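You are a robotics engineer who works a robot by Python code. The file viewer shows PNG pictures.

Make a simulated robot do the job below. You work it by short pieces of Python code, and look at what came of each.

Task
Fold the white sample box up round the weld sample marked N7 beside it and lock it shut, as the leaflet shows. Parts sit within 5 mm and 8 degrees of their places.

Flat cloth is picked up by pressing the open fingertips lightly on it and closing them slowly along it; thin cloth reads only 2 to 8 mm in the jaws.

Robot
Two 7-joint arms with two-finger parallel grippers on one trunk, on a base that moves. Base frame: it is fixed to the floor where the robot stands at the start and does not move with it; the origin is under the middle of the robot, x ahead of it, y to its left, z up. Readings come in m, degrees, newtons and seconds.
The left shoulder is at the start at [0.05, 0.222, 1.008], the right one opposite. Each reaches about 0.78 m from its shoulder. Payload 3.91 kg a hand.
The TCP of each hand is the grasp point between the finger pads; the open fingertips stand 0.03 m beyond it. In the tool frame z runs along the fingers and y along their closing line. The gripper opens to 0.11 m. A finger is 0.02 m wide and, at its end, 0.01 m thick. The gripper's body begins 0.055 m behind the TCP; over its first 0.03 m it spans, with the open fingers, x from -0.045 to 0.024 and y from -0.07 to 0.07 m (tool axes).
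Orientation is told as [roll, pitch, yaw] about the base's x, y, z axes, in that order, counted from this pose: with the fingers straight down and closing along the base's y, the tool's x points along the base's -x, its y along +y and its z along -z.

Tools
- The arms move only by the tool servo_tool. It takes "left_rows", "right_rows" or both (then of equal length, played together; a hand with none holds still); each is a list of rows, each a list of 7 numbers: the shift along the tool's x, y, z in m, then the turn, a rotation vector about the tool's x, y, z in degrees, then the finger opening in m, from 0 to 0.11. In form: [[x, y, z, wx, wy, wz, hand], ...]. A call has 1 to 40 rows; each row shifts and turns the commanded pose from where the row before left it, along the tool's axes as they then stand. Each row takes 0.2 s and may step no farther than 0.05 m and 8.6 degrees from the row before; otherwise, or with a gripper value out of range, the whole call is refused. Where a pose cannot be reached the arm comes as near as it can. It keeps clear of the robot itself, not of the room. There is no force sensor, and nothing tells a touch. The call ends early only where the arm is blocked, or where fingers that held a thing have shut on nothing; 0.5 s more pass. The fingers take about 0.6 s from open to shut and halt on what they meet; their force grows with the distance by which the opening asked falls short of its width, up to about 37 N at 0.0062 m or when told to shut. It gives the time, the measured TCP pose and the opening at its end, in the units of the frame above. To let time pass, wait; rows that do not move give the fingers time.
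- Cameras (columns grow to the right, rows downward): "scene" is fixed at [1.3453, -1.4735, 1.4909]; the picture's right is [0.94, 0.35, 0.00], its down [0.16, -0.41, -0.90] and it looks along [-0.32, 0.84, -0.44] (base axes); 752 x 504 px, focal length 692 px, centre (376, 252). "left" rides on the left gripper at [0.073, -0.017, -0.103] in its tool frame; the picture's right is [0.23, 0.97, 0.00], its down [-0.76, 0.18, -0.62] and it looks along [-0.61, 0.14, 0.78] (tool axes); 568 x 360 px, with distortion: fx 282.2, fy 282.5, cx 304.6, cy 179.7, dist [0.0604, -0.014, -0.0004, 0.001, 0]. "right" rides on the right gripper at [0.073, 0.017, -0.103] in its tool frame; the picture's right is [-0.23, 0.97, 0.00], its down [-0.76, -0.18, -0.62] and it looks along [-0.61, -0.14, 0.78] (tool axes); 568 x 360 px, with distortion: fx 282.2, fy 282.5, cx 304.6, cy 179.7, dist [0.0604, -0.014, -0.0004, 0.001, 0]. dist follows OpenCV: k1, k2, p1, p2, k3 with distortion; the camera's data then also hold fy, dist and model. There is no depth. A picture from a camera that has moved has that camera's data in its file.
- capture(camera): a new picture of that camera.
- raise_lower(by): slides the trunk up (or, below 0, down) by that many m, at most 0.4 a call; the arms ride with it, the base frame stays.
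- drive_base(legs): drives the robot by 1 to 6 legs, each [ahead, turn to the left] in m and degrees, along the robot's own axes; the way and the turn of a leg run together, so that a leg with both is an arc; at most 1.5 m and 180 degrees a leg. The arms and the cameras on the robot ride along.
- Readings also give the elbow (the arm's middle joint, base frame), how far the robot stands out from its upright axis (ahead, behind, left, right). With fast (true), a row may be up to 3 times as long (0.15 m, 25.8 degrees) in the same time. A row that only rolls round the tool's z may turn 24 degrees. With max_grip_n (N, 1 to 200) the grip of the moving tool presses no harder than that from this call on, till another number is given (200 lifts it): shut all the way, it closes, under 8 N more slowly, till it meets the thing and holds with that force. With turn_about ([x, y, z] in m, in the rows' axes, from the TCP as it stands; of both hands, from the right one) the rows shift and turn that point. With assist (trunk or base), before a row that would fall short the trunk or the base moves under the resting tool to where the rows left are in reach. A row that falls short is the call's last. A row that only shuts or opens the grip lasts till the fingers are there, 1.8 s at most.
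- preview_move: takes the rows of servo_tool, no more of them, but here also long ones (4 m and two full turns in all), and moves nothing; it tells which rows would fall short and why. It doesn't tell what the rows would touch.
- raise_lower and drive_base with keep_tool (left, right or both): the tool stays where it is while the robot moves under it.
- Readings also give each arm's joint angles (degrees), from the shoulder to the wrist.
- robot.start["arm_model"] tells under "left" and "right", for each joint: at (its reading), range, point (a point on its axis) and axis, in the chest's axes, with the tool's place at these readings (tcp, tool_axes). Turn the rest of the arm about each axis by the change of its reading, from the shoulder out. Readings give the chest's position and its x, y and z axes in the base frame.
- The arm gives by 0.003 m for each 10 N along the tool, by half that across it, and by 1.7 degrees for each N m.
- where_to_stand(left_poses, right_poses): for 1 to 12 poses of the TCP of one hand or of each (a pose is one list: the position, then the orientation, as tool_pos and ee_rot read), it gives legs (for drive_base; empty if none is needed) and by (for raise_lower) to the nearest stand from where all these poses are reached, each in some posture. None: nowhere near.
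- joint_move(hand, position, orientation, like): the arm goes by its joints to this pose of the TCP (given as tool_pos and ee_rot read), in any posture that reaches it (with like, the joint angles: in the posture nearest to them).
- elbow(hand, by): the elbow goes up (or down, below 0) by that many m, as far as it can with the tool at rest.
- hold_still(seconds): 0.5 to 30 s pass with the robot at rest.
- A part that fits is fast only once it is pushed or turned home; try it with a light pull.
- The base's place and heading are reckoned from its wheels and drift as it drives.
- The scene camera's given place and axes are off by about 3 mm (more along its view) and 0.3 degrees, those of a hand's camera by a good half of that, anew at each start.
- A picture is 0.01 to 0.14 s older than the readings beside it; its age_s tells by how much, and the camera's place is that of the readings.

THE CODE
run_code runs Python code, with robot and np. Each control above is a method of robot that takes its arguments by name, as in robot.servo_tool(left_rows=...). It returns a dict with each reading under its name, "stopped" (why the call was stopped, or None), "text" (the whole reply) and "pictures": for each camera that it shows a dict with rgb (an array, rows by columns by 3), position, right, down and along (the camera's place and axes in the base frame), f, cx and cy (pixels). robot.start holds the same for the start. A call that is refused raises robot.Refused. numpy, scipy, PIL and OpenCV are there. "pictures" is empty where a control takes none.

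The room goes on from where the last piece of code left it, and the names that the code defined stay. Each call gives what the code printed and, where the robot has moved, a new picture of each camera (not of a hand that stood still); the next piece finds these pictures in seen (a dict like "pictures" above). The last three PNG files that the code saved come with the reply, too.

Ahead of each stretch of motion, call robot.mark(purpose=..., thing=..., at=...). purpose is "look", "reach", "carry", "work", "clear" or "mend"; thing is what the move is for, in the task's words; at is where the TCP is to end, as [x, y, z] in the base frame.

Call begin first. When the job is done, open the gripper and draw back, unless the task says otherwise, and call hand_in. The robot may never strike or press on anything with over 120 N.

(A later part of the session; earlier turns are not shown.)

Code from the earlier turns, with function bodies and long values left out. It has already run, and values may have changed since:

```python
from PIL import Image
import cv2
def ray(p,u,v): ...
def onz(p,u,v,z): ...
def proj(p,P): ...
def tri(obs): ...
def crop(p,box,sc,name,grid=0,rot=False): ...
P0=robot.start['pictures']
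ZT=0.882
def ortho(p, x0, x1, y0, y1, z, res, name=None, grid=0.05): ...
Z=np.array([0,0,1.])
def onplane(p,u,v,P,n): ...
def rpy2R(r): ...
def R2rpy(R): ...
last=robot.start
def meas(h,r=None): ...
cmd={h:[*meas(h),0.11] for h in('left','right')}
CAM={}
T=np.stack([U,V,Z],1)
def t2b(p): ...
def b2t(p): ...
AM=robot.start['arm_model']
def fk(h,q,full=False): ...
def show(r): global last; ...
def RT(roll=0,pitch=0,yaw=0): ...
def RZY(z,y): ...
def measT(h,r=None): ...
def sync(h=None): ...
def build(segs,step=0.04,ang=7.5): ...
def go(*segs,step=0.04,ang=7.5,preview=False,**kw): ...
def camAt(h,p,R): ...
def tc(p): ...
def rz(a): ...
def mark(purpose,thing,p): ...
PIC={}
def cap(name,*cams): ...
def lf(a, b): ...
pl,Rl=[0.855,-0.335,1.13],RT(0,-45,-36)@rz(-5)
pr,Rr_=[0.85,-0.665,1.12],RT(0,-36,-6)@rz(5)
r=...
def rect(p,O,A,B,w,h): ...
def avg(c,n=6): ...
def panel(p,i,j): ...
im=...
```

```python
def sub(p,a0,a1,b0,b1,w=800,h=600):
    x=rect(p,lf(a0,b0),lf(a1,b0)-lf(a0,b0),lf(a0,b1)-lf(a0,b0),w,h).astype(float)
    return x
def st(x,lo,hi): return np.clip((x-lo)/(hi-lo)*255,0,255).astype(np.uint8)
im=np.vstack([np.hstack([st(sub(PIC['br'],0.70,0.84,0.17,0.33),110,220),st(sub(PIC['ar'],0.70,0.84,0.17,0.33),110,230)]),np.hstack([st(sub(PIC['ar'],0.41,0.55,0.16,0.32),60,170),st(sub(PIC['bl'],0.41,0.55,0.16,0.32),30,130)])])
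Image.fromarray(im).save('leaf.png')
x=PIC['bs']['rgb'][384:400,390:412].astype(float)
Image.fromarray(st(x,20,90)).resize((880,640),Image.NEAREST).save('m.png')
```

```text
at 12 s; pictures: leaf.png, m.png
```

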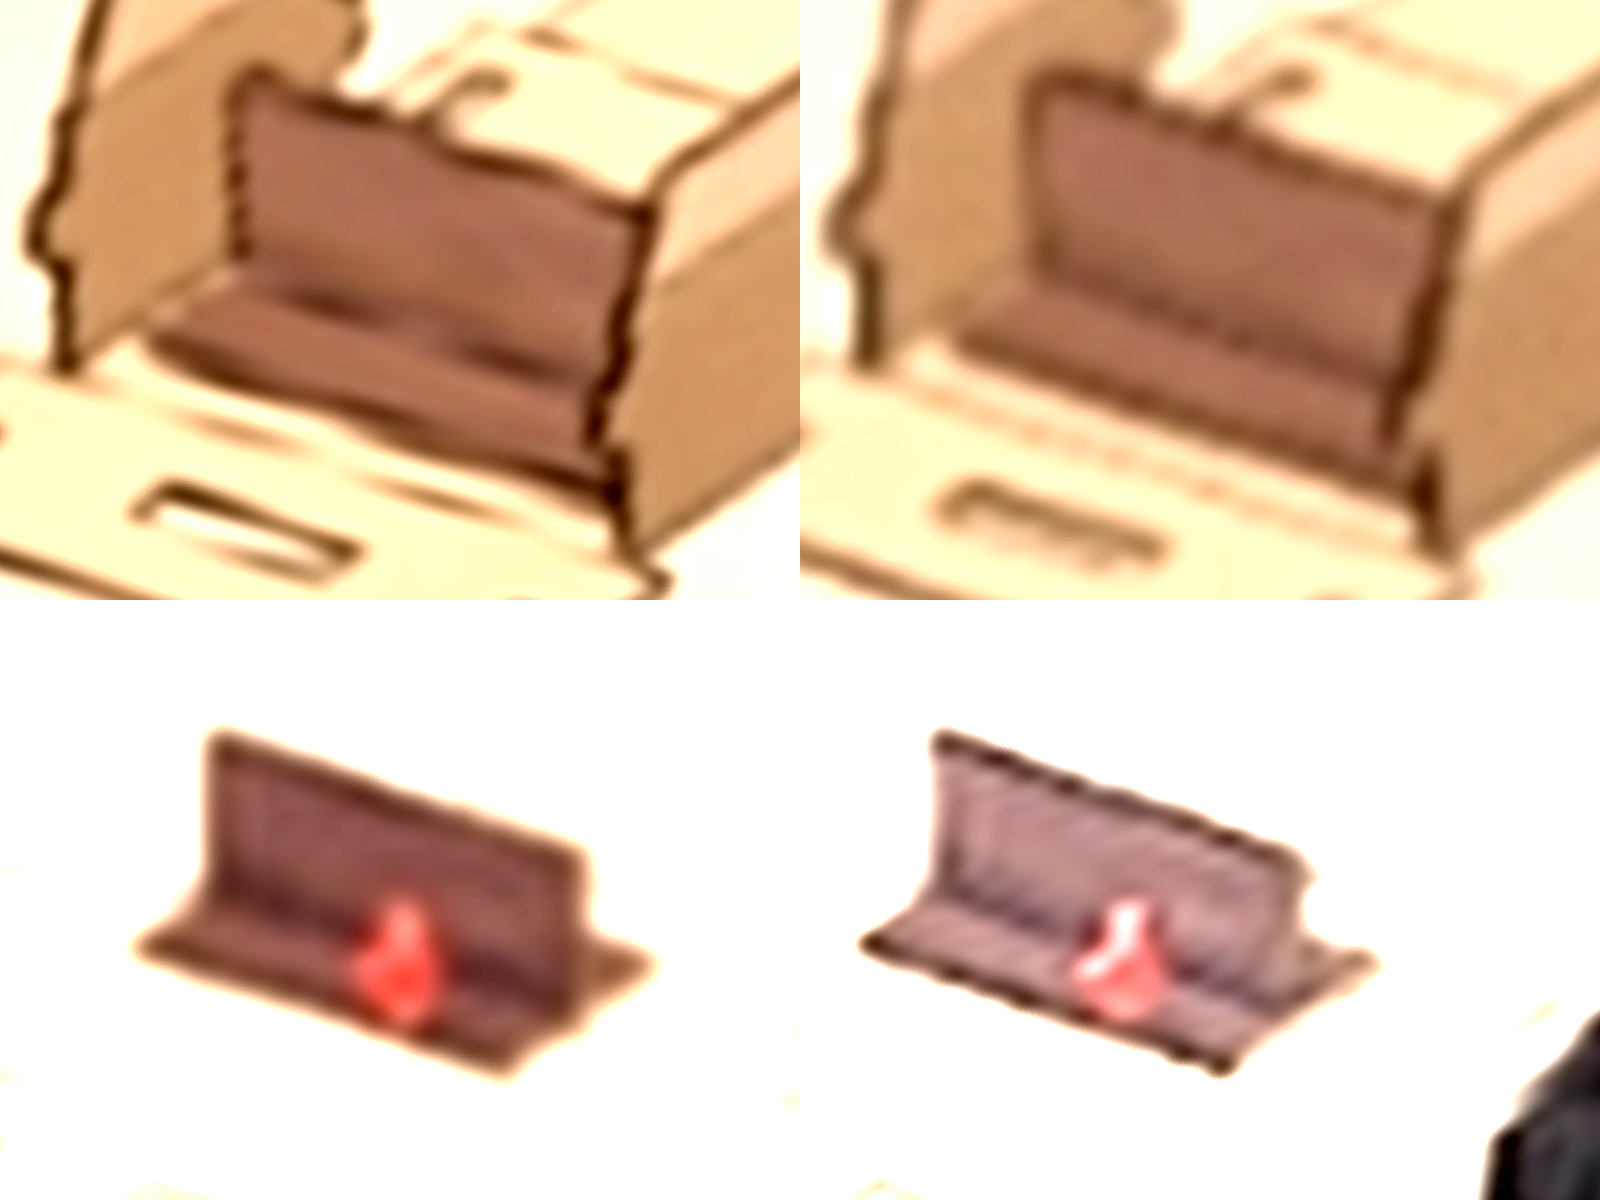

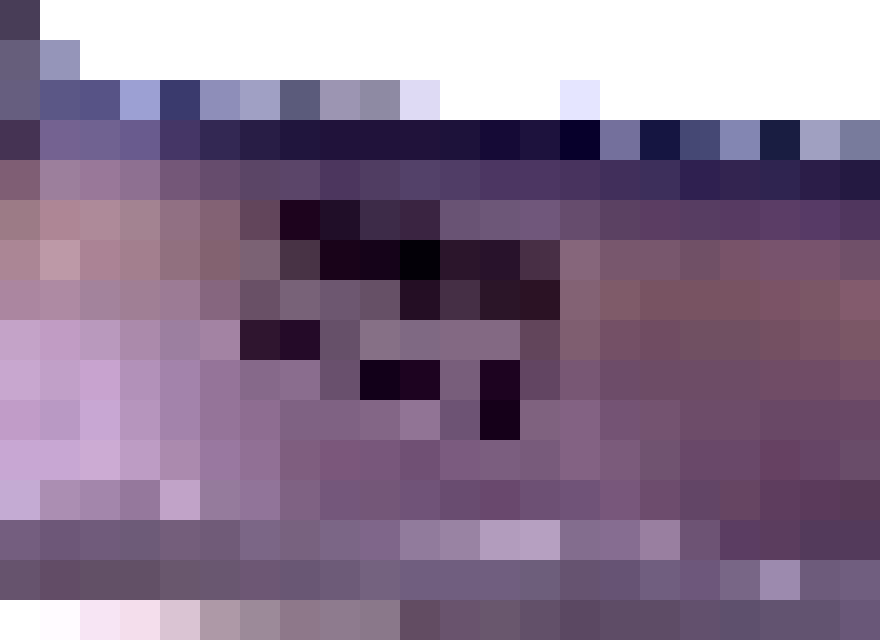

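```python
from scipy.optimize import least_squares
def chestT(r=None):
    r=r or last
    return b2t(r['chest position']),T.T@np.array(r['chest axes']).T
def ik(h,p,R,q0,ch=None,elbz=None,wreg=0.002):
    c,C=ch or chestT();pl=C.T@(np.array(p)-c);Rl=C.T@R;rg=np.array(AM[h]['range'])
    q0=np.clip(np.array(q0,float),rg[:,0]+.1,rg[:,1]-.1)
    def f(q):
        P,Rt,pts,_=fk(h,q,True)
        e=[*(P-pl)*1000,*(cv2.Rodrigues(Rt@Rl.T)[0].ravel()*200),*((q-q0)*wreg)]
        if elbz is not None: e.append((c[2]+pts[3][2]-elbz)*30)
        return e
    s=least_squares(f,q0,bounds=(rg[:,0],rg[:,1]))
    P,Rt,pts,_=fk(h,s.x,True)
    return s.x.round(1),round(float(np.linalg.norm(s.fun[:6])),1),(c+C@pts[3]).round(3)
S0=tc(P0['scene']);L0=tc(P0['left']);R0c=tc(P0['right'])
print('pendant',tri([(L0,315,177),(R0c,516,118.5)]),tri([(L0,316,193),(R0c,533,133)]))
for uv in[(369,218),(365,174),(347,158),(369,232)]: print(uv,[onplane(S0,*uv,[0,v,0],np.array([0,1,0])) for v in(0.18,0.22)])
print('cups',onz(S0,681,170,0.876),'cab',onz(S0,646,142,0.876),onz(S0,751,261,0.876))
for uv in[(47,237),(31,232),(78,277),(35,205),(75,217)]: print('hip',uv,[onplane(P0['scene'],*uv,[0,y,0],np.array([0,1,0])) for y in(-0.12,-0.16)])
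print(onplane(P0['scene'],47,237,[0,0,0],np.array([1,0,0])))
ch=(np.array([0,0,1.238]),np.eye(3))
for h,s in(('left',1),('right',-1)):
    print(h,ik(h,[0.36,0.17*s,1.14],RT(0,-25,-15*s),[45,40,-30,100,30,-90,0],ch,elbz=1.16))
```

```text
pendant (array([0.6511, 0.2145, 0.7129]), [0.0002, 0.0002]) (array([0.6545, 0.217 , 0.7702]), [0.0008, 0.0008])
(369, 218) [array([0.7423, 0.18  , 0.7973]), array([0.7152, 0.22  , 0.7763])]
(365, 174) [array([0.7312, 0.18  , 0.9117]), array([0.7036, 0.22  , 0.8941])]
(347, 158) [array([0.6777, 0.18  , 0.9426]), array([0.6486, 0.22  , 0.926 ])]
(369, 232) [array([0.7421, 0.18  , 0.7587]), array([0.7149, 0.22  , 0.7364])]
cups [1.3513 0.7467 0.876 ] cab [1.2104 0.9472 0.876 ] [1.583  0.2685 0.876 ]
hip (47, 237) [array([-0.1813, -0.12  ,  0.6453]), array([-0.1362, -0.16  ,  0.6703])]
hip (31, 232) [array([-0.2388, -0.12  ,  0.6518]), array([-0.192 , -0.16  ,  0.6766])]
hip (78, 277) [array([-0.0969, -0.12  ,  0.5306]), array([-0.0542, -0.16  ,  0.559 ])]
hip (35, 205) [array([-0.1985, -0.12  ,  0.7423]), array([-0.1529, -0.16  ,  0.7644])]
hip (75, 217) [array([-0.0604, -0.12  ,  0.7266]), array([-0.0189, -0.16  ,  0.7492])]
[ 0.     -0.2807  0.7457]
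left (array([  64.2,   47.7,  -42.2,  138.3,   74.3, -110.6,   59.7]), 0.0, array([0.246, 0.433, 1.16 ]))
right (array([  64.2,   47.7,  -42.2,  138.4,   74.3, -110.6,   59.8]), 0.0, array([ 0.246, -0.433,  1.16 ]))
at 12 s; pictures: none, as the robot has not moved
```

```python
def rob(p,R=None):
    c,C=chestT();P=np.array([c[0],c[1],0])+C@np.array(p)
    return P if R is None else (P,C@R)
def jm(h,p,R,like=None):
    kw={} if like is None else dict(like=[float(x) for x in like])
    r=robot.joint_move(hand=h,position=[float(x) for x in t2b(p)],orientation=[float(x) for x in R2rpy(T@R)],**kw)
    show(r);cmd[h]=[np.array(p),R,cmd[h][2]];return r
mark('reach','weld sample N7',measT('left')[0]+[0,0,0.2])
r=robot.raise_lower(by=0.2);show(r);sync()
for h,s in(('left',1),('right',-1)):
    p,R=rob([0.43,0.2*s,1.17],RT(0,-30,-10*s))
    q=ik(h,p,R,[55,40,-30,120,50,-90,40],elbz=1.11);print(q)
    mark('reach','weld sample N7' if h=='left' else 'white sample box',p)
    try: r=jm(h,p,R,q[0])
    except robot.Refused as e: print('refused',e)
```

```text
t 14.8 stopped None
left T [ 0.8523 -0.3343  1.3276] rpy [-5.1, -44.8, -41.5] w 0.1099 q [114.0, -4.7, -75.2, 30.2, -90.0, 71.8, -172.5] elb [ 0.5304 -0.1087  1.3308]
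right T [ 0.8509 -0.6669  1.3174] rpy [3.9, -35.9, -25.0] w 0.11 q [-55.0, 146.5, 72.4, 39.9, -79.6, 78.2, -164.5] elb [ 0.4784 -0.6606  1.3527]
chest [ 0.2129 -0.289   1.2073] [0.1437, -0.3306, -13.1]
(array([  68.5,   43.3,  -34.8,  123.3,   68.9, -115. ,   48.7]), 0.1, array([0.479, 0.128, 1.14 ]))
t 19.7 stopped None
left T [ 0.6423 -0.0891  1.1693] rpy [0.1, -29.9, -23.0] w 0.1099 q [87.8, 55.2, -59.5, 123.3, 79.4, -97.9, 53.5] elb [0.447  0.1681 1.2093]
right T [ 0.8495 -0.6658  1.3197] rpy [3.9, -35.9, -25.0] w 0.11 q [-55.0, 146.6, 72.5, 39.7, -79.7, 78.3, -164.6] elb [ 0.4769 -0.6607  1.3526]
chest [ 0.2128 -0.2889  1.2072] [0.1437, -0.3306, -13.1]
(array([  68.6,   43.3,  -34.8,  123.3,   68.9, -115. ,   48.7]), 0.1, array([ 0.477, -0.708,  1.14 ]))
t 25.0 stopped None
left T [ 0.6434 -0.0901  1.1691] rpy [0.2, -30.0, -23.0] w 0.1099 q [87.8, 55.1, -59.6, 123.3, 79.4, -97.9, 53.5] elb [0.4493 0.1649 1.2107]
right T [ 0.643  -0.4894  1.1704] rpy [-0.3, -30.0, -2.8] w 0.11 q [87.6, 54.9, -59.5, 123.5, 79.1, -98.2, 53.9] elb [ 0.4468 -0.7485  1.2101]
chest [ 0.2134 -0.2899  1.2082] [0.1437, -0.3306, -13.1]
at 25 s; pictures: scene, right, left
```

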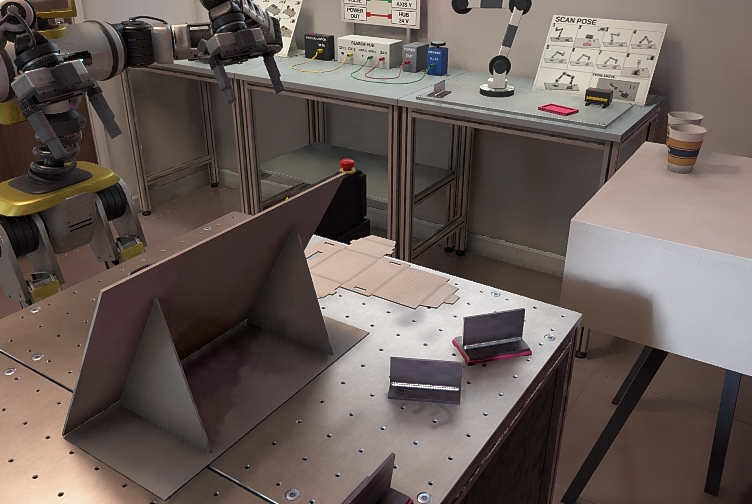

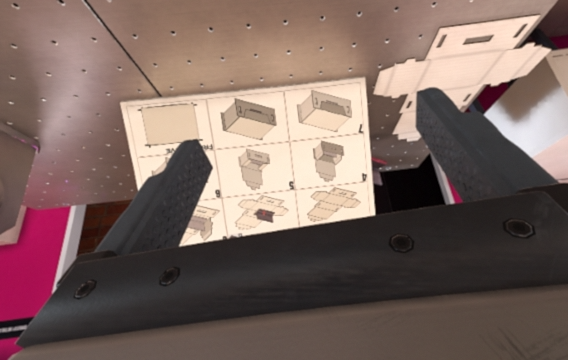

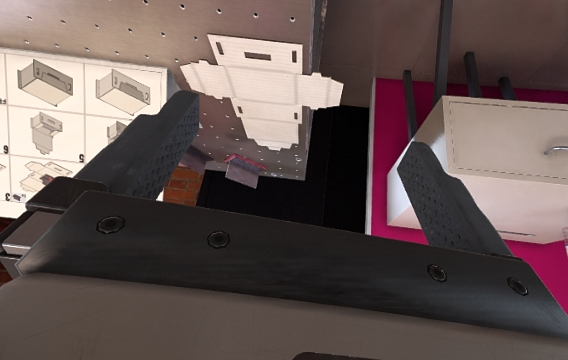

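```python
cap('c')
mark('reach','weld sample N7',[1.16,-0.22,1.17])
r=robot.drive_base(legs=[[0,90],[0.57,0],[0.3*np.pi/2,-90],[0.2,0]])
show(r);print(r['stands out']);cap('d')
crop(PIC['ds'],(250,0,752,400),3,'s.png',grid=20)
```

```text
t 37.5 stopped None
left T [1.1089 0.8391 1.1697] rpy [0.0, -30.1, -20.1] w 0.1099 q [87.7, 55.2, -59.5, 123.4, 79.3, -97.9, 53.5] elb [0.8995 1.0862 1.2113]
right T [1.1285 0.4397 1.1693] rpy [-0.3, -29.9, 0.3] w 0.11 q [87.6, 54.9, -59.4, 123.4, 79.1, -98.2, 53.8] elb [0.9475 0.1703 1.2109]
chest [0.6903 0.6173 1.2091] [0.8089, 0.4475, -10.0]
[0.464, 0.293, 0.525, 0.524]
at 37 s; pictures: scene, right, left, s.png
```

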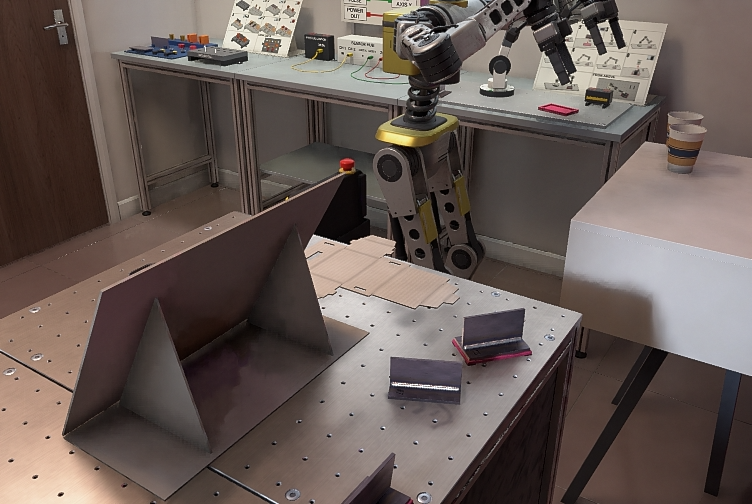

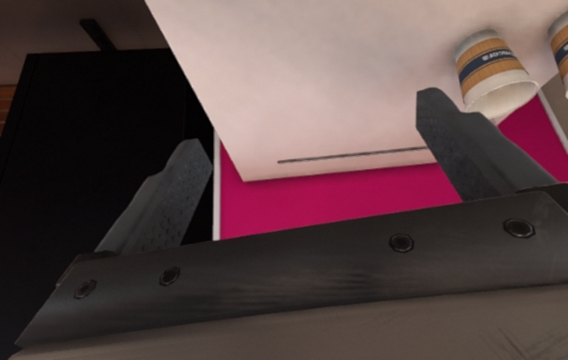

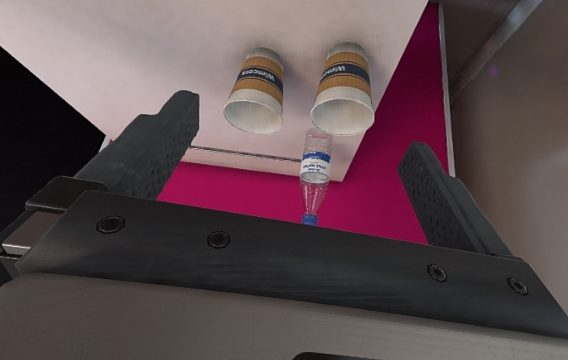

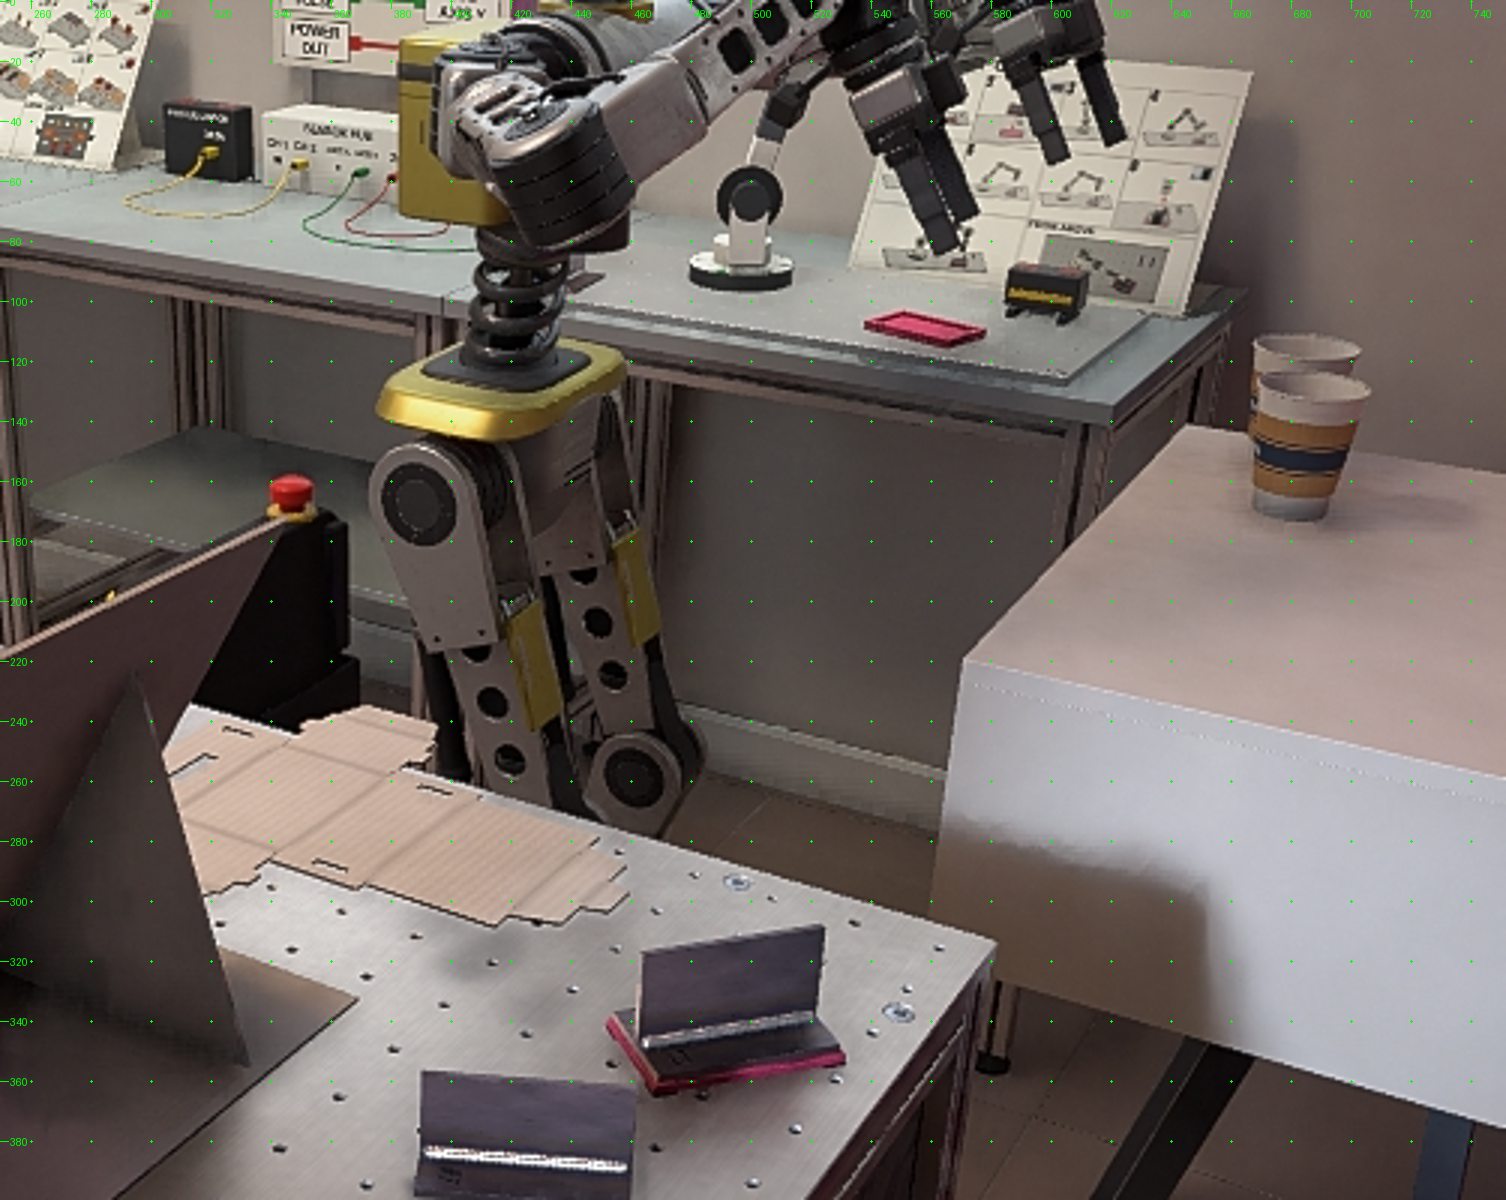

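```python
def tips(h,r=None):
    p,R=measT(h,r);w=(r or last)[h+'_gripper_width']
    return np.array([p+R@[0,s*(w/2+0.005),0.03] for s in(-1,1)])
for h in cmd: print(h,proj(PIC['ds'],tips(h)))
print('cup',onz(PIC['ds'],680.5,166.5,0.876),onz(PIC['dl'],263,62,0.876),onz(PIC['dr'],478,48,0.876))
print('cuptop',tri([(PIC['dl'],253.5,116),(PIC['dr'],503,100)]),tri([(PIC['ds'],688,129),(PIC['dl'],253.5,116)]))
print('cab edge',onz(PIC['dr'],146,0,0.876),onz(PIC['dr'],243,181,0.876))
print('knee',[onplane(PIC['ds'],*uv,[0,0.617-0.05,0],np.array([0,1,0])) for uv in [(461,258),(477,258)]])
print('hip',[onplane(PIC['ds'],*uv,[0,0.617-0.16,0],np.array([0,1,0])) for uv in [(389,168),(373,165),(432,240)]])
print('legs',onz(PIC['cl'],446,0,0),onz(PIC['cl'],470,53,0),onz(PIC['cl'],407,71,0))
crop(PIC['ds'],(520,0,660,100),10,'s.png',grid=10)
```

```text
left [[610.5043  54.8956]
 [628.8159  48.7575]]
right [[575.3946  84.7831]
 [580.9904  74.1972]]
cup [1.344  0.7751 0.876 ] [1.3619 0.755  0.876 ] [1.3635 0.7646 0.876 ]
cuptop (array([1.3543, 0.7594, 0.9864]), [0.0001, 0.0001]) (array([1.3482, 0.7591, 0.986 ]), [0.0037, 0.0037])
cab edge [1.256  0.2858 0.876 ] [1.8335 0.298  0.876 ]
knee [array([0.8163, 0.567 , 0.5426]), array([0.8689, 0.567 , 0.5573])]
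hip [array([0.6245, 0.457 , 0.8251]), array([0.5691, 0.457 , 0.8235]), array([0.7737, 0.457 , 0.6353])]
legs [1.3705 0.3909 0.    ] [1.6227 0.6311 0.    ] [1.7735 0.3751 0.    ]
at 37 s; pictures: s.png
```

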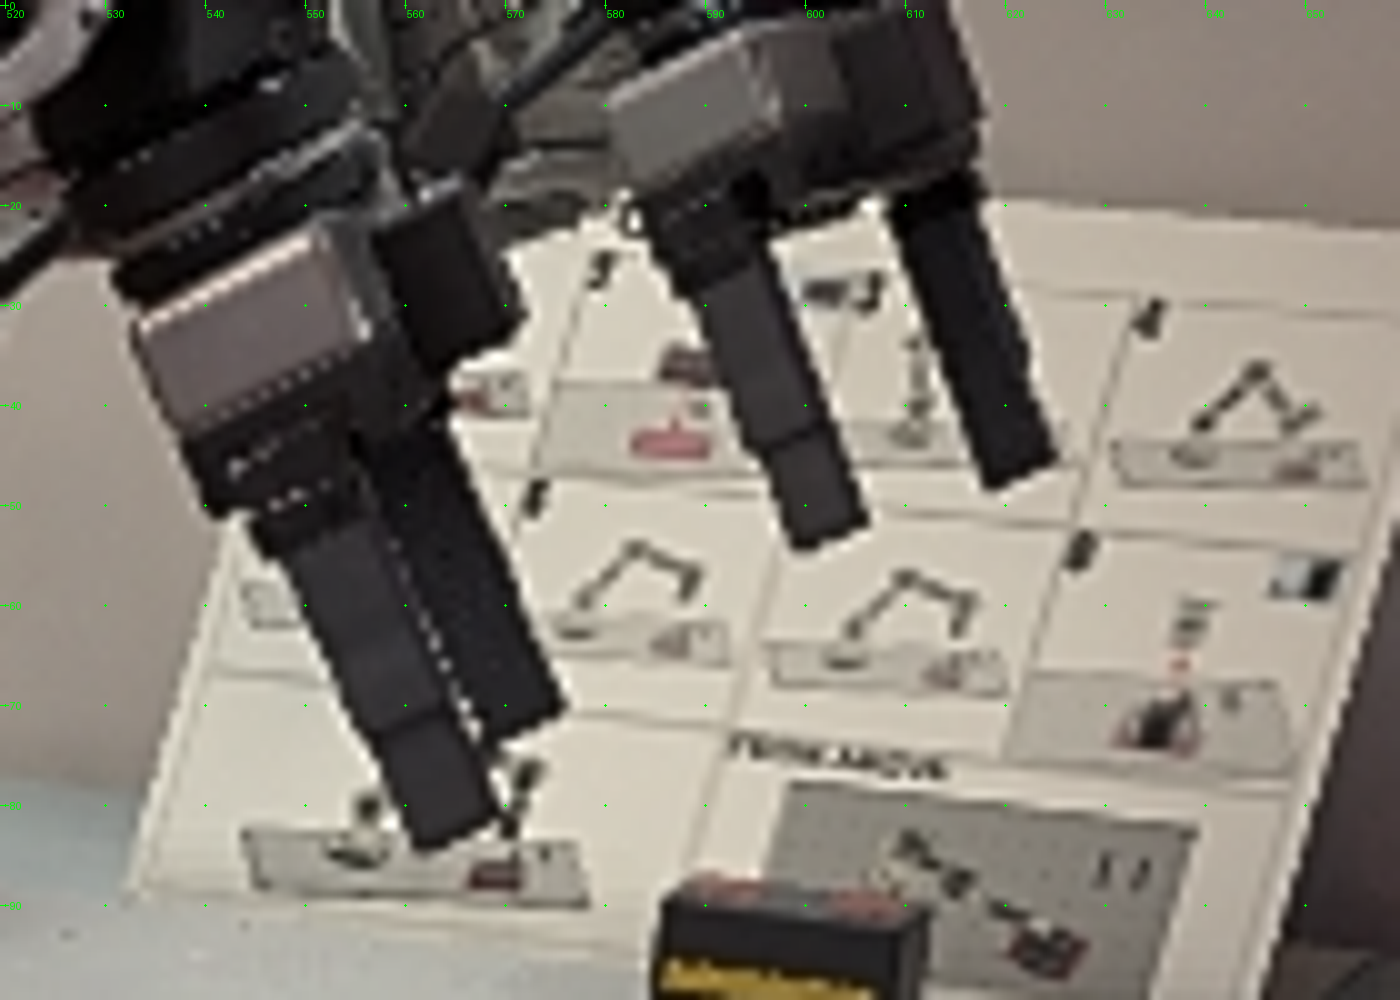

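```python
mark('reach','weld sample N7',[1.17,-0.12,1.17])
r=robot.drive_base(legs=[[0.278*np.radians(92.2),-92.2],[0.03,0]])
show(r);cap('e')
for h in cmd: print(h,proj(PIC['es'],tips(h)))
```

```text
t 42.5 stopped None
left T [ 1.201  -0.1165  1.1701] rpy [0.1, -29.9, -111.5] w 0.1099 q [87.7, 55.2, -59.5, 123.4, 79.3, -97.9, 53.5] elb [1.454  0.082  1.2092]
right T [ 0.8013 -0.1256  1.1692] rpy [-0.2, -29.8, -91.2] w 0.11 q [87.6, 54.9, -59.3, 123.4, 79.1, -98.3, 53.8] elb [0.5402 0.058  1.2124]
chest [0.9895 0.3072 1.2088] [1.0332, 0.0836, -101.4]
left [[463.3148 140.4352]
 [525.6371 155.6538]]
right [[272.8879 110.8037]
 [329.2277 117.2868]]
at 42 s; pictures: scene, right, left
```

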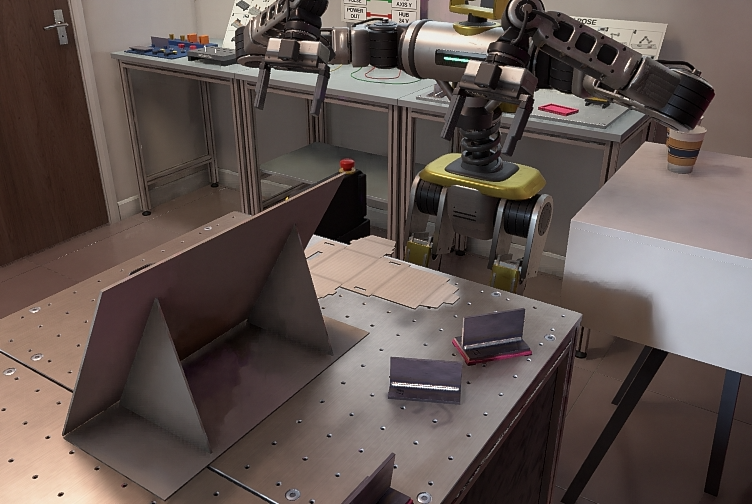

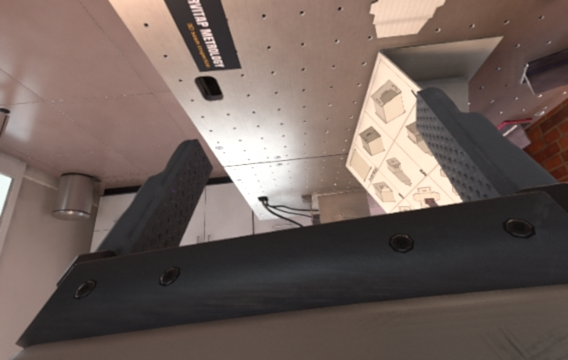

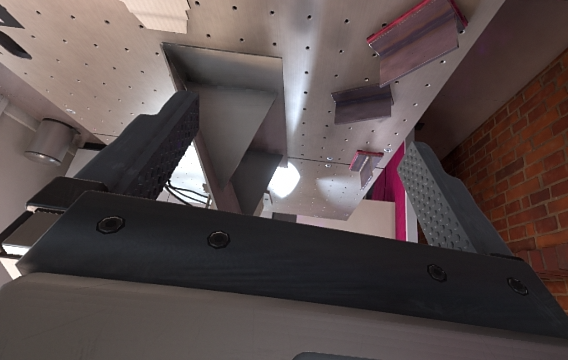

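```python
a=ortho(PIC['el'],0.85,1.45,-0.75,-0.15,ZT,0.0008);b=ortho(PIC['er'],0.55,1.15,-0.75,-0.15,ZT,0.0008)
Image.fromarray(np.hstack([np.array(a),np.array(b)[:a.height]])).save('o.png')
ortho(PIC['bs'],0.8,1.4,-0.65,0,ZT,0.0006,'o2.png')
```

```text
at 42 s; pictures: o.png, o2.png
```

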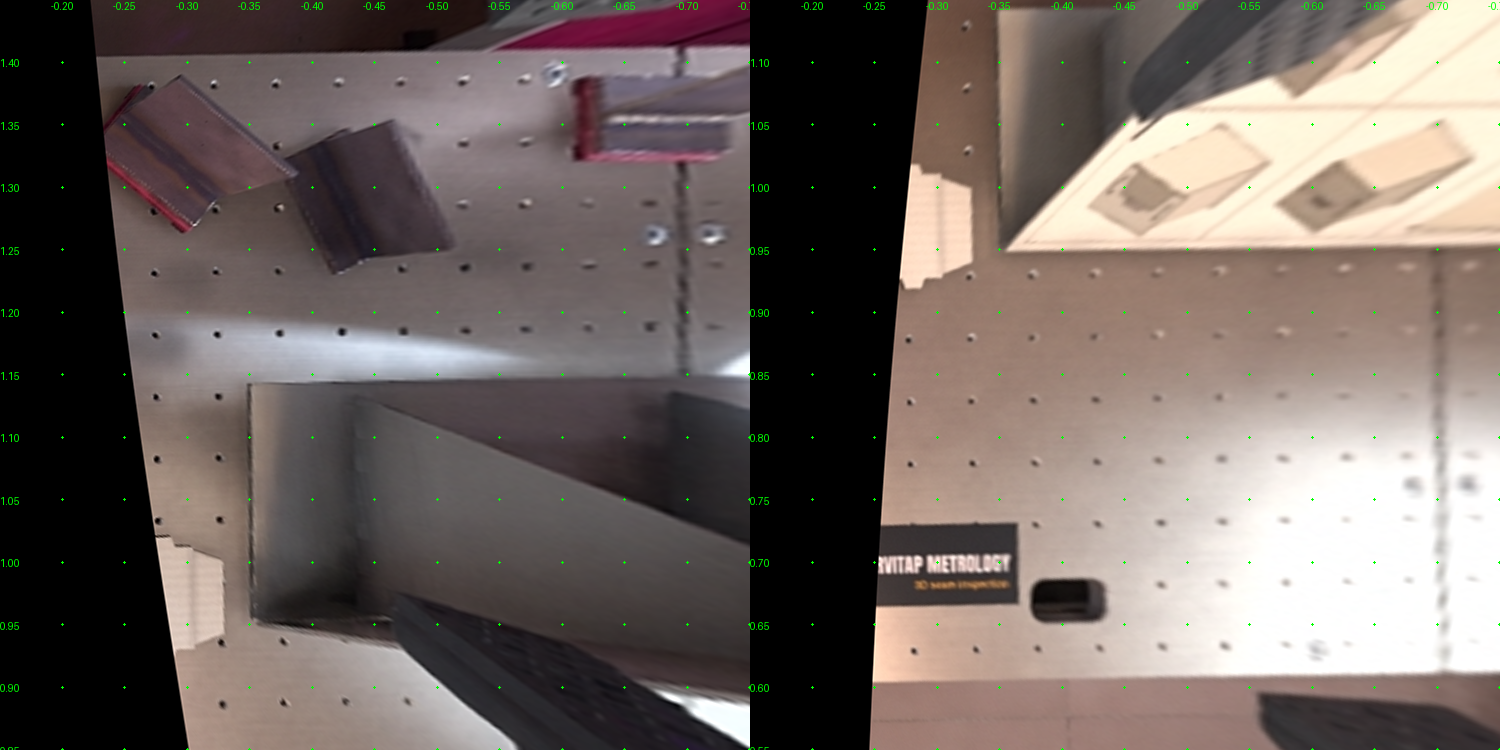

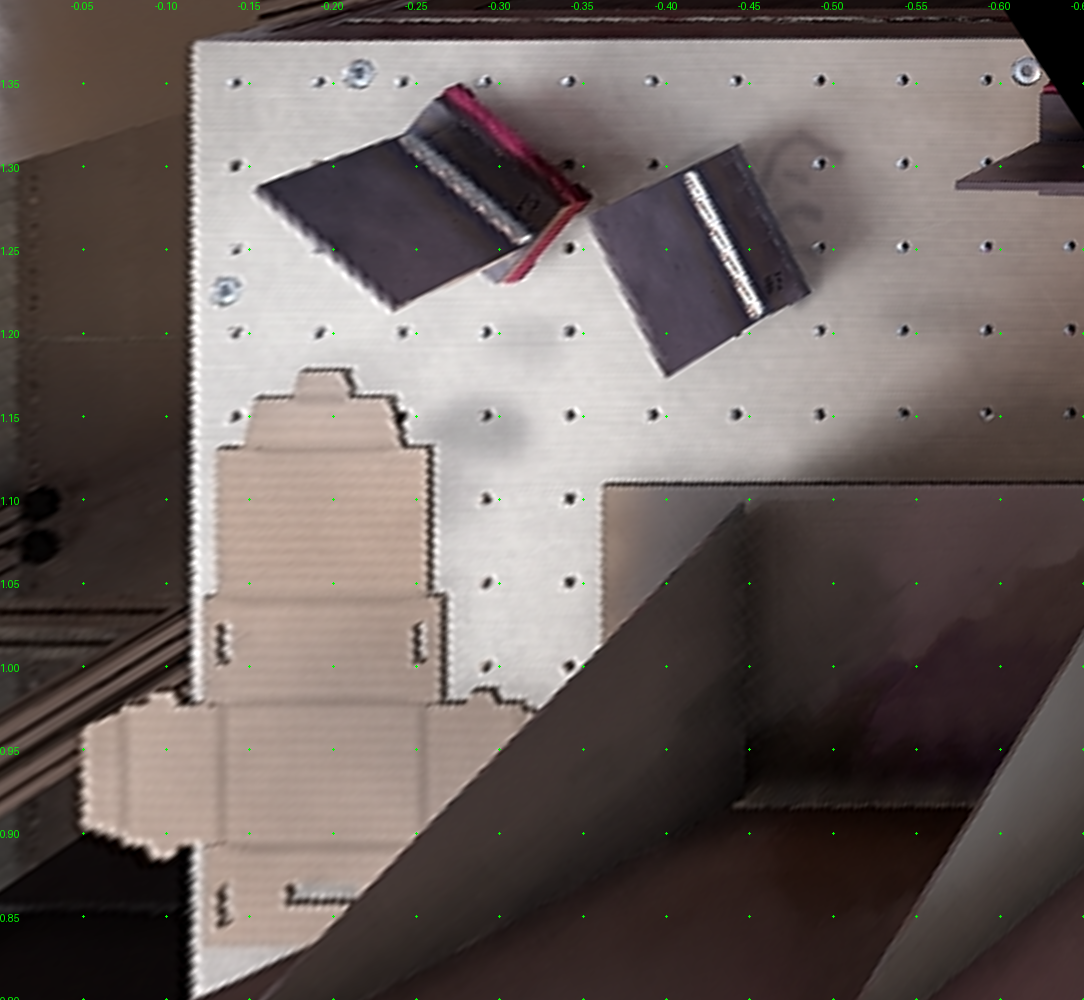

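```python
ZT=0.880
GRID=np.array([[0.6+0.05*i,-0.14-0.05*j,ZT] for i in range(16) for j in range(11)])
def holes(p,sel=None,search=0.007,dbg=None):
    "find hole centres near their predicted places; returns 3D points, pixels"
    out=[];res=0.0004;n=int(0.014/res)
    H,W=p['rgb'].shape[:2]
    yy,xx=np.mgrid[-n:n+1,-n:n+1]*res;rr=np.hypot(xx,yy)
    for G in GRID:
        if sel is not None and not sel(G): continue
        if (G-p['position'])@p['along']<0.03: continue
        d=G-p['position']
        if (d@p['along'])/np.linalg.norm(d)<0.6: continue
        uv=proj(p,G)[0]
        if not(8<uv[0]<W-8 and 8<uv[1]<H-8): continue
        P=G+np.stack([xx,yy,0*xx],-1)
        m=proj(p,P.reshape(-1,3)).reshape(xx.shape+(2,)).astype(np.float32)
        g=cv2.remap(p['rgb'],m[...,0],m[...,1],cv2.INTER_LINEAR,borderMode=cv2.BORDER_REPLICATE).astype(float).mean(2)
        ring=rr>0.0115;A=np.stack([np.ones(xx.shape),xx,yy],-1)
        c=np.linalg.lstsq(A[ring],g[ring],rcond=None)[0];e=g-A@c;sd=e[ring].std()
        a=np.abs(e);pk=a[rr<search+0.003].max()
        if sd>4.5 or pk<max(18,6*sd): continue
        mk=((a>max(0.28*pk,3*sd))&(rr<search+0.0045)).astype(np.uint8)
        pts=cv2.convexHull(cv2.findNonZero(mk));M=cv2.moments(pts)
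        ar=M['m00']*res*res*1e6
        if not 12<ar<75: continue
        cx,cy=(M['m10']/M['m00']-n)*res,(M['m01']/M['m00']-n)*res
        out.append((G,proj(p,G+[cx,cy,0])[0],(cx,cy)))
    return np.array([o[0] for o in out]),np.array([o[1] for o in out]),np.array([o[2] for o in out])
def moved(p,x,about=None):
    d=dict(p);R=cv2.Rodrigues(np.array(x[3:6],float))[0];a=p['position'] if about is None else np.array(about)
    d['position']=a+R@(p['position']-a)+x[:3]
    for k in('right','down','along'): d[k]=R@p[k]
    return d
def pnp(p,**kw):
    q=p
    for it in range(2):
        G,uv,e=holes(q,**kw)
        s=least_squares(lambda x:np.r_[(proj(moved(p,x),G)-uv).ravel(),x[:3]/0.01,x[3:]/0.02],np.zeros(6),loss='soft_l1',f_scale=0.5)
        q=moved(p,s.x)
    print('holes',len(G),'shift mm',(s.x[:3]*1000).round(1),'deg',np.degrees(s.x[3:]).round(2),'rms px',np.sqrt(np.mean(s.fun[:-6]**2)).round(2))
    return q,G,uv
SC,_,_=pnp(PIC['bs'])
x0=np.array([-0.032,-0.016,0,0,0,np.radians(-1)])
EL,_,_=pnp(moved(PIC['el'],x0,[1.182,-0.274,0]));ER,_,_=pnp(moved(PIC['er'],x0,[1.182,-0.274,0]))
AL,_,_=pnp(PIC['al']);CL,_,_=pnp(PIC['cl']);CR,_,_=pnp(PIC['cr']);BLc,_,_=pnp(PIC['bl'])
crop(EL,(320,70,410,135),14,'l.png',grid=5);crop(SC,(380,348,470,412),14,'s.png',grid=5)
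```

```text
holes 47 shift mm [-4.9  1.5  0.7] deg [-0.11 -0.13 -0.17] rms px 0.16
holes 48 shift mm [3.  1.9 0.4] deg [-0.    0.34 -0.13] rms px 0.25
holes 56 shift mm [ 5.  -2.1 -3.2] deg [-0.2   0.16 -0.1 ] rms px 0.34
holes 35 shift mm [-7.6 -2.3 -0.4] deg [-0.28 -0.05 -0.14] rms px 0.19
holes 33 shift mm [-5.8 -1.  -0.3] deg [-0.25  0.03 -0.18] rms px 0.52
holes 24 shift mm [-5.9 -0.9 -0.1] deg [-0.09 -0.05 -0.29] rms px 0.18
Traceback (most recent call last):
  File "code23", line 46, in <module>
    AL,_,_=pnp(PIC['al']);CL,_,_=pnp(PIC['cl']);CR,_,_=pnp(PIC['cr']);BLc,_,_=pnp(PIC['bl'])
                                                                              ~~~^^^^^^^^^^^
  File "code23", line 39, in pnp
    s=least_squares(lambda x:np.r_[(proj(moved(p,x),G)-uv).ravel(),x[:3]/0.01,x[3:]/0.02],np.zeros(6),loss='soft_l1',f_scale=0.5)
  File "code23", line 39, in <lambda>
    s=least_squares(lambda x:np.r_[(proj(moved(p,x),G)-uv).ravel(),x[:3]/0.01,x[3:]/0.02],np.zeros(6),loss='soft_l1',f_scale=0.5)
                                    ~~~~^^^^^^^^^^^^^^
  File "code2", line 16, in proj
    P=np.atleast_2d(P)-np.array(p['position'])
      ~~~~~~~~~~~~~~~~^~~~~~~~~~~~~~~~~~~~~~~~
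ValueError: operands could not be broadcast together with shapes (1,0) (3,)
at 42 s; pictures: none, as the robot has not moved
```

```python
crop(EL,(320,70,410,135),14,'l.png',grid=5);crop(SC,(380,348,470,412),14,'s.png',grid=5)
```

```text
at 42 s; pictures: l.png, s.png
```

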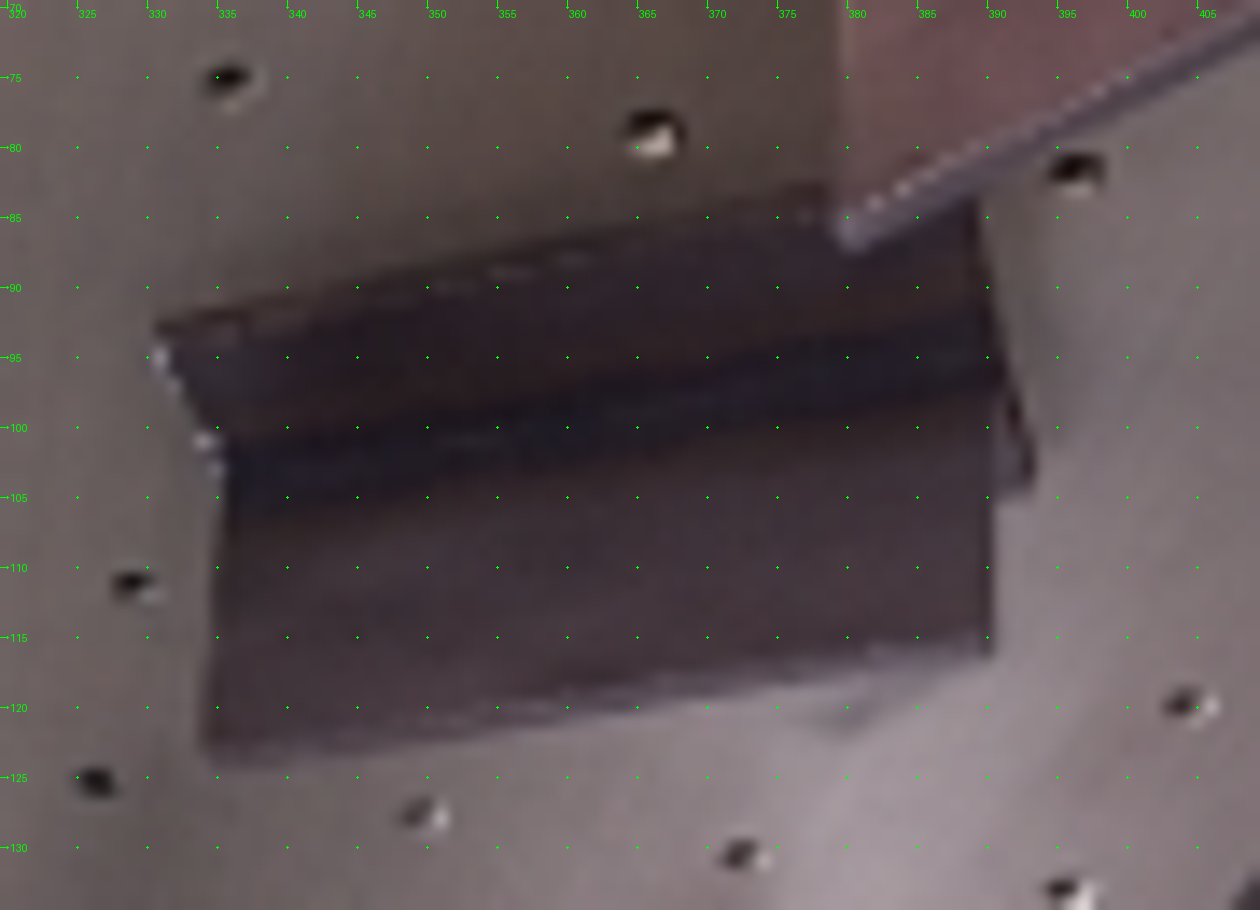

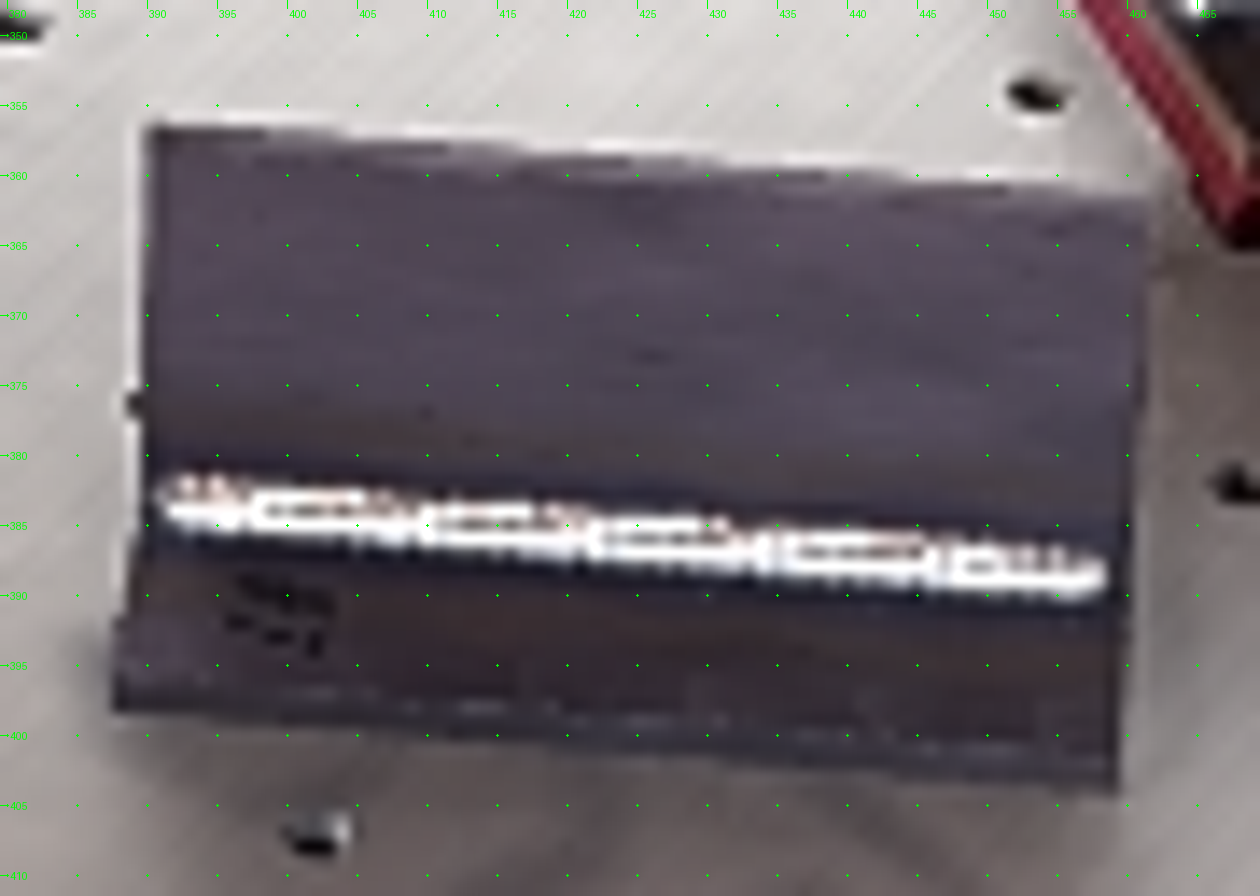

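```python
A,e1=tri([(SC,389.6,356.7),(EL,333.6,123.3)]);B,e2=tri([(SC,461.7,361.4),(EL,390.5,115.6)])
print(A,B,e1,e2,np.linalg.norm(A-B),np.degrees(np.arctan2(*(B-A)[1::-1])))
c=[onz(SC,387.4,398.4,ZT),onz(SC,459.4,404,ZT),onz(EL,330.4,92.2,ZT),onz(SC,388.4,375.3,ZT+0.004)]
print(c,np.linalg.norm(c[0]-c[1]),np.linalg.norm(c[0]-c[2]),(c[1]+c[2])/2,np.degrees(np.arctan2(*(c[1]-c[0])[1::-1])))
sa=np.radians(25.7);sd=np.array([np.cos(sa),np.sin(sa),0]);sn=np.array([-np.sin(sa),np.cos(sa),0]);sc=(A+B)/2
def stand(u,v,hd,z): return np.array([u,v,z]),rz(hd)
for st_ in[(0.965,0.21,-97),(0.968,0.21,-90),(0.963,0.23,-100)]:
  for tilt in(0,15,25):
    t=np.radians(tilt);z=-sd*np.sin(t)-Z*np.cos(t);R=RZY(z,-sn)
    print(st_,tilt,R[:,0].round(2),ik('left',[sc[0],sc[1],ZT+0.05],R,[80,20,-60,40,60,-80,0],stand(*st_,1.208)))
```

```text
[ 1.2086 -0.4571  0.9284] [ 1.2988 -0.4136  0.93  ] [0.0002, 0.0002] [0.0, 0.0] 0.10010757533482456 25.754738281813253
[array([ 1.2228, -0.4846,  0.88  ]), array([ 1.3119, -0.4402,  0.88  ]), array([ 1.1959, -0.4328,  0.88  ]), array([ 1.1983, -0.4436,  0.884 ])] 0.09956564626790741 0.058396491041801404 [ 1.2539 -0.4365  0.88  ] 26.4562654651504
(0.965, 0.21, -97) 0 [ 0.9   0.43 -0.  ] (array([ 76. ,  25.8, -66.9,  25.4,  69.5, -85.7, -59.5]), 0.0, array([ 1.259, -0.148,  1.149]))
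(0.965, 0.21, -97) 15 [ 0.87  0.42 -0.26] (array([ 70.8,  35.4, -61.6,  37.2,  80.2, -79.9, -60.3]), 0.0, array([ 1.307, -0.126,  1.134]))
(0.965, 0.21, -97) 25 [ 0.82  0.39 -0.42] (array([ 68.1,  39.7, -60.9,  40.3,  90.6, -74.6, -64.1]), 0.0, array([ 1.327, -0.113,  1.127]))
(0.968, 0.21, -90) 0 [ 0.9   0.43 -0.  ] (array([ 80. ,   9.6, -68.5,   7.8,  68.9, -80.3, -66.6]), 13.2, array([ 1.221, -0.133,  1.164]))
(0.968, 0.21, -90) 15 [ 0.87  0.42 -0.26] (array([ 79.1,  14. , -67.6,   7.8,  83.5, -77. , -73.7]), 3.3, array([ 1.244, -0.129,  1.16 ]))
(0.968, 0.21, -90) 25 [ 0.82  0.39 -0.42] (array([ 76.3,  19.4, -64. ,  13.5,  90.8, -75.3, -76.4]), 0.0, array([ 1.272, -0.121,  1.149]))
(0.963, 0.23, -100) 0 [ 0.9   0.43 -0.  ] (array([ 79.4,  21.3, -66.7,   7.8,  69.5, -82.4, -68.5]), 1.9, array([ 1.214, -0.15 ,  1.163]))
(0.963, 0.23, -100) 15 [ 0.87  0.42 -0.26] (array([ 72.4,  34.6, -60.1,  28.2,  79.7, -79.8, -65.4]), 0.0, array([ 1.283, -0.127,  1.14 ]))
(0.963, 0.23, -100) 25 [ 0.82  0.39 -0.42] (array([ 69.1,  39.2, -58.3,  32.4,  89.6, -75.7, -68.5]), 0.0, array([ 1.306, -0.114,  1.132]))
at 42 s; pictures: none, as the robot has not moved
```

```python
mark('reach','weld sample N7',[1.15,-0.22,1.17])
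r=robot.drive_base(legs=[[0.082,-6.5]])
show(r);cap('f')
FL,_,_=pnp(moved(PIC['fl'],x0+[0.003,0,0,0,0,0],[1.182,-0.274,0]));FR,_,_=pnp(moved(PIC['fr'],x0+[0.003,0,0,0,0,0],[1.182,-0.274,0]))
for a,b in((FL,PIC['fl']),(FR,PIC['fr'])): print(a['position'],b['position'])
```

```text
t 43.9 stopped None
left T [ 1.1492 -0.2207  1.171 ] rpy [0.2, -29.9, -118.0] w 0.1099 q [87.7, 55.2, -59.5, 123.4, 79.2, -97.9, 53.5] elb [ 1.4191 -0.0461  1.2115]
right T [ 0.7509 -0.1852  1.1701] rpy [-0.2, -29.9, -97.6] w 0.11 q [87.6, 54.9, -59.3, 123.4, 79.1, -98.3, 53.7] elb [0.5124 0.0308 1.2123]
chest [0.9859 0.225  1.2086] [1.012, 0.0042, -107.7]
holes 43 shift mm [-0.1  1.3  0.5] deg [0.08 0.39 0.01] rms px 0.24
holes 36 shift mm [-0.  -1.9 -2. ] deg [-0.28  0.18  0.05] rms px 0.21
[ 1.1357 -0.1189  1.2232] [ 1.1618 -0.1045  1.2227]
[ 0.7318 -0.0803  1.2203] [ 0.7572 -0.0698  1.2223]
at 44 s; pictures: scene, right, left
```

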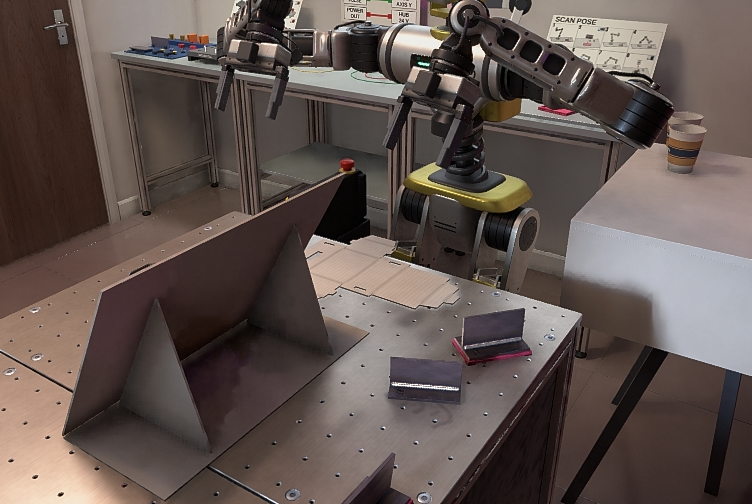

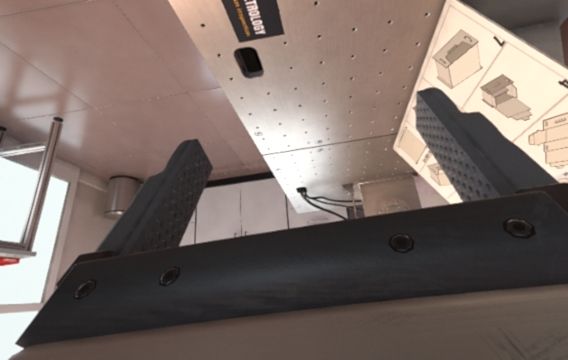

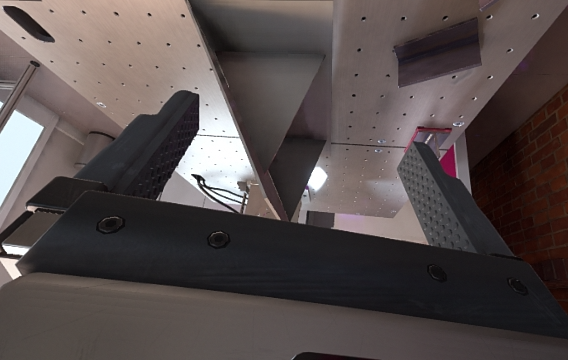

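```python
T0=T.copy()
yaw=1.0  # odom = rz(yaw) true
T=T0@rz(yaw);OFF=T0@((PIC['fl']['position']+PIC['fr']['position'])/2)-T@((FL['position']+FR['position'])/2);OFF[2]=0
def t2b(p): return T@np.array(p,float)+OFF
def b2t(p): return T.T@(np.array(p,float)-OFF)
def measT(h,r=None):
    p,R=meas(h,r);return b2t(p),T.T@R
def tc(p):
    d=dict(p);d['position']=b2t(p['position'])
    for k in('right','down','along'): d[k]=T.T@np.array(p[k])
    return d
RAW={}
def cap(name,*cams,n=3):
    for c in cams or('scene','left','right'):
        rs=[robot.capture(camera=c) for i in range(n)];p=dict(rs[0]['pictures'][c])
        p['rgb']=np.mean([q['pictures'][c]['rgb'] for q in rs],0).round().astype(np.uint8)
        if c=='scene': q=dict(SC);q['rgb']=p['rgb']
        else: q=tc(p);RAW[name+c[0]]=dict(pic=p,h=c,meas=meas(c),cmd=(t2b(cmd[c][0]),T@cmd[c][1]),w=last[c+'_gripper_width'])
        PIC[name+c[0]]=q
sync();cap('f')
for h in cmd:
    p,R=measT(h);c=PIC['f'+h[0]];print(h,R.T@(c['position']-p),R.T@c['along'],CAM[h]['position'],CAM[h]['along'])
print(chestT())
print(robot.capture(camera='left')['text'])
```

```text
left [ 0.0743 -0.0179 -0.1024] [-0.6085  0.1416  0.7808] [ 0.0735 -0.0169 -0.1038] [-0.6078  0.1435  0.781 ]
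right [ 0.0732  0.0164 -0.1023] [-0.6067 -0.1419  0.7821] [ 0.0724  0.0178 -0.1027] [-0.6063 -0.1429  0.7823]
(array([0.9656, 0.2121, 1.2086]), array([[-0.1036,  0.9946, -0.0002],
       [-0.9946, -0.1036, -0.0006],
       [-0.0005,  0.0001,  1.    ]]))
taken
at 44 s; pictures: none, as the robot has not moved
```

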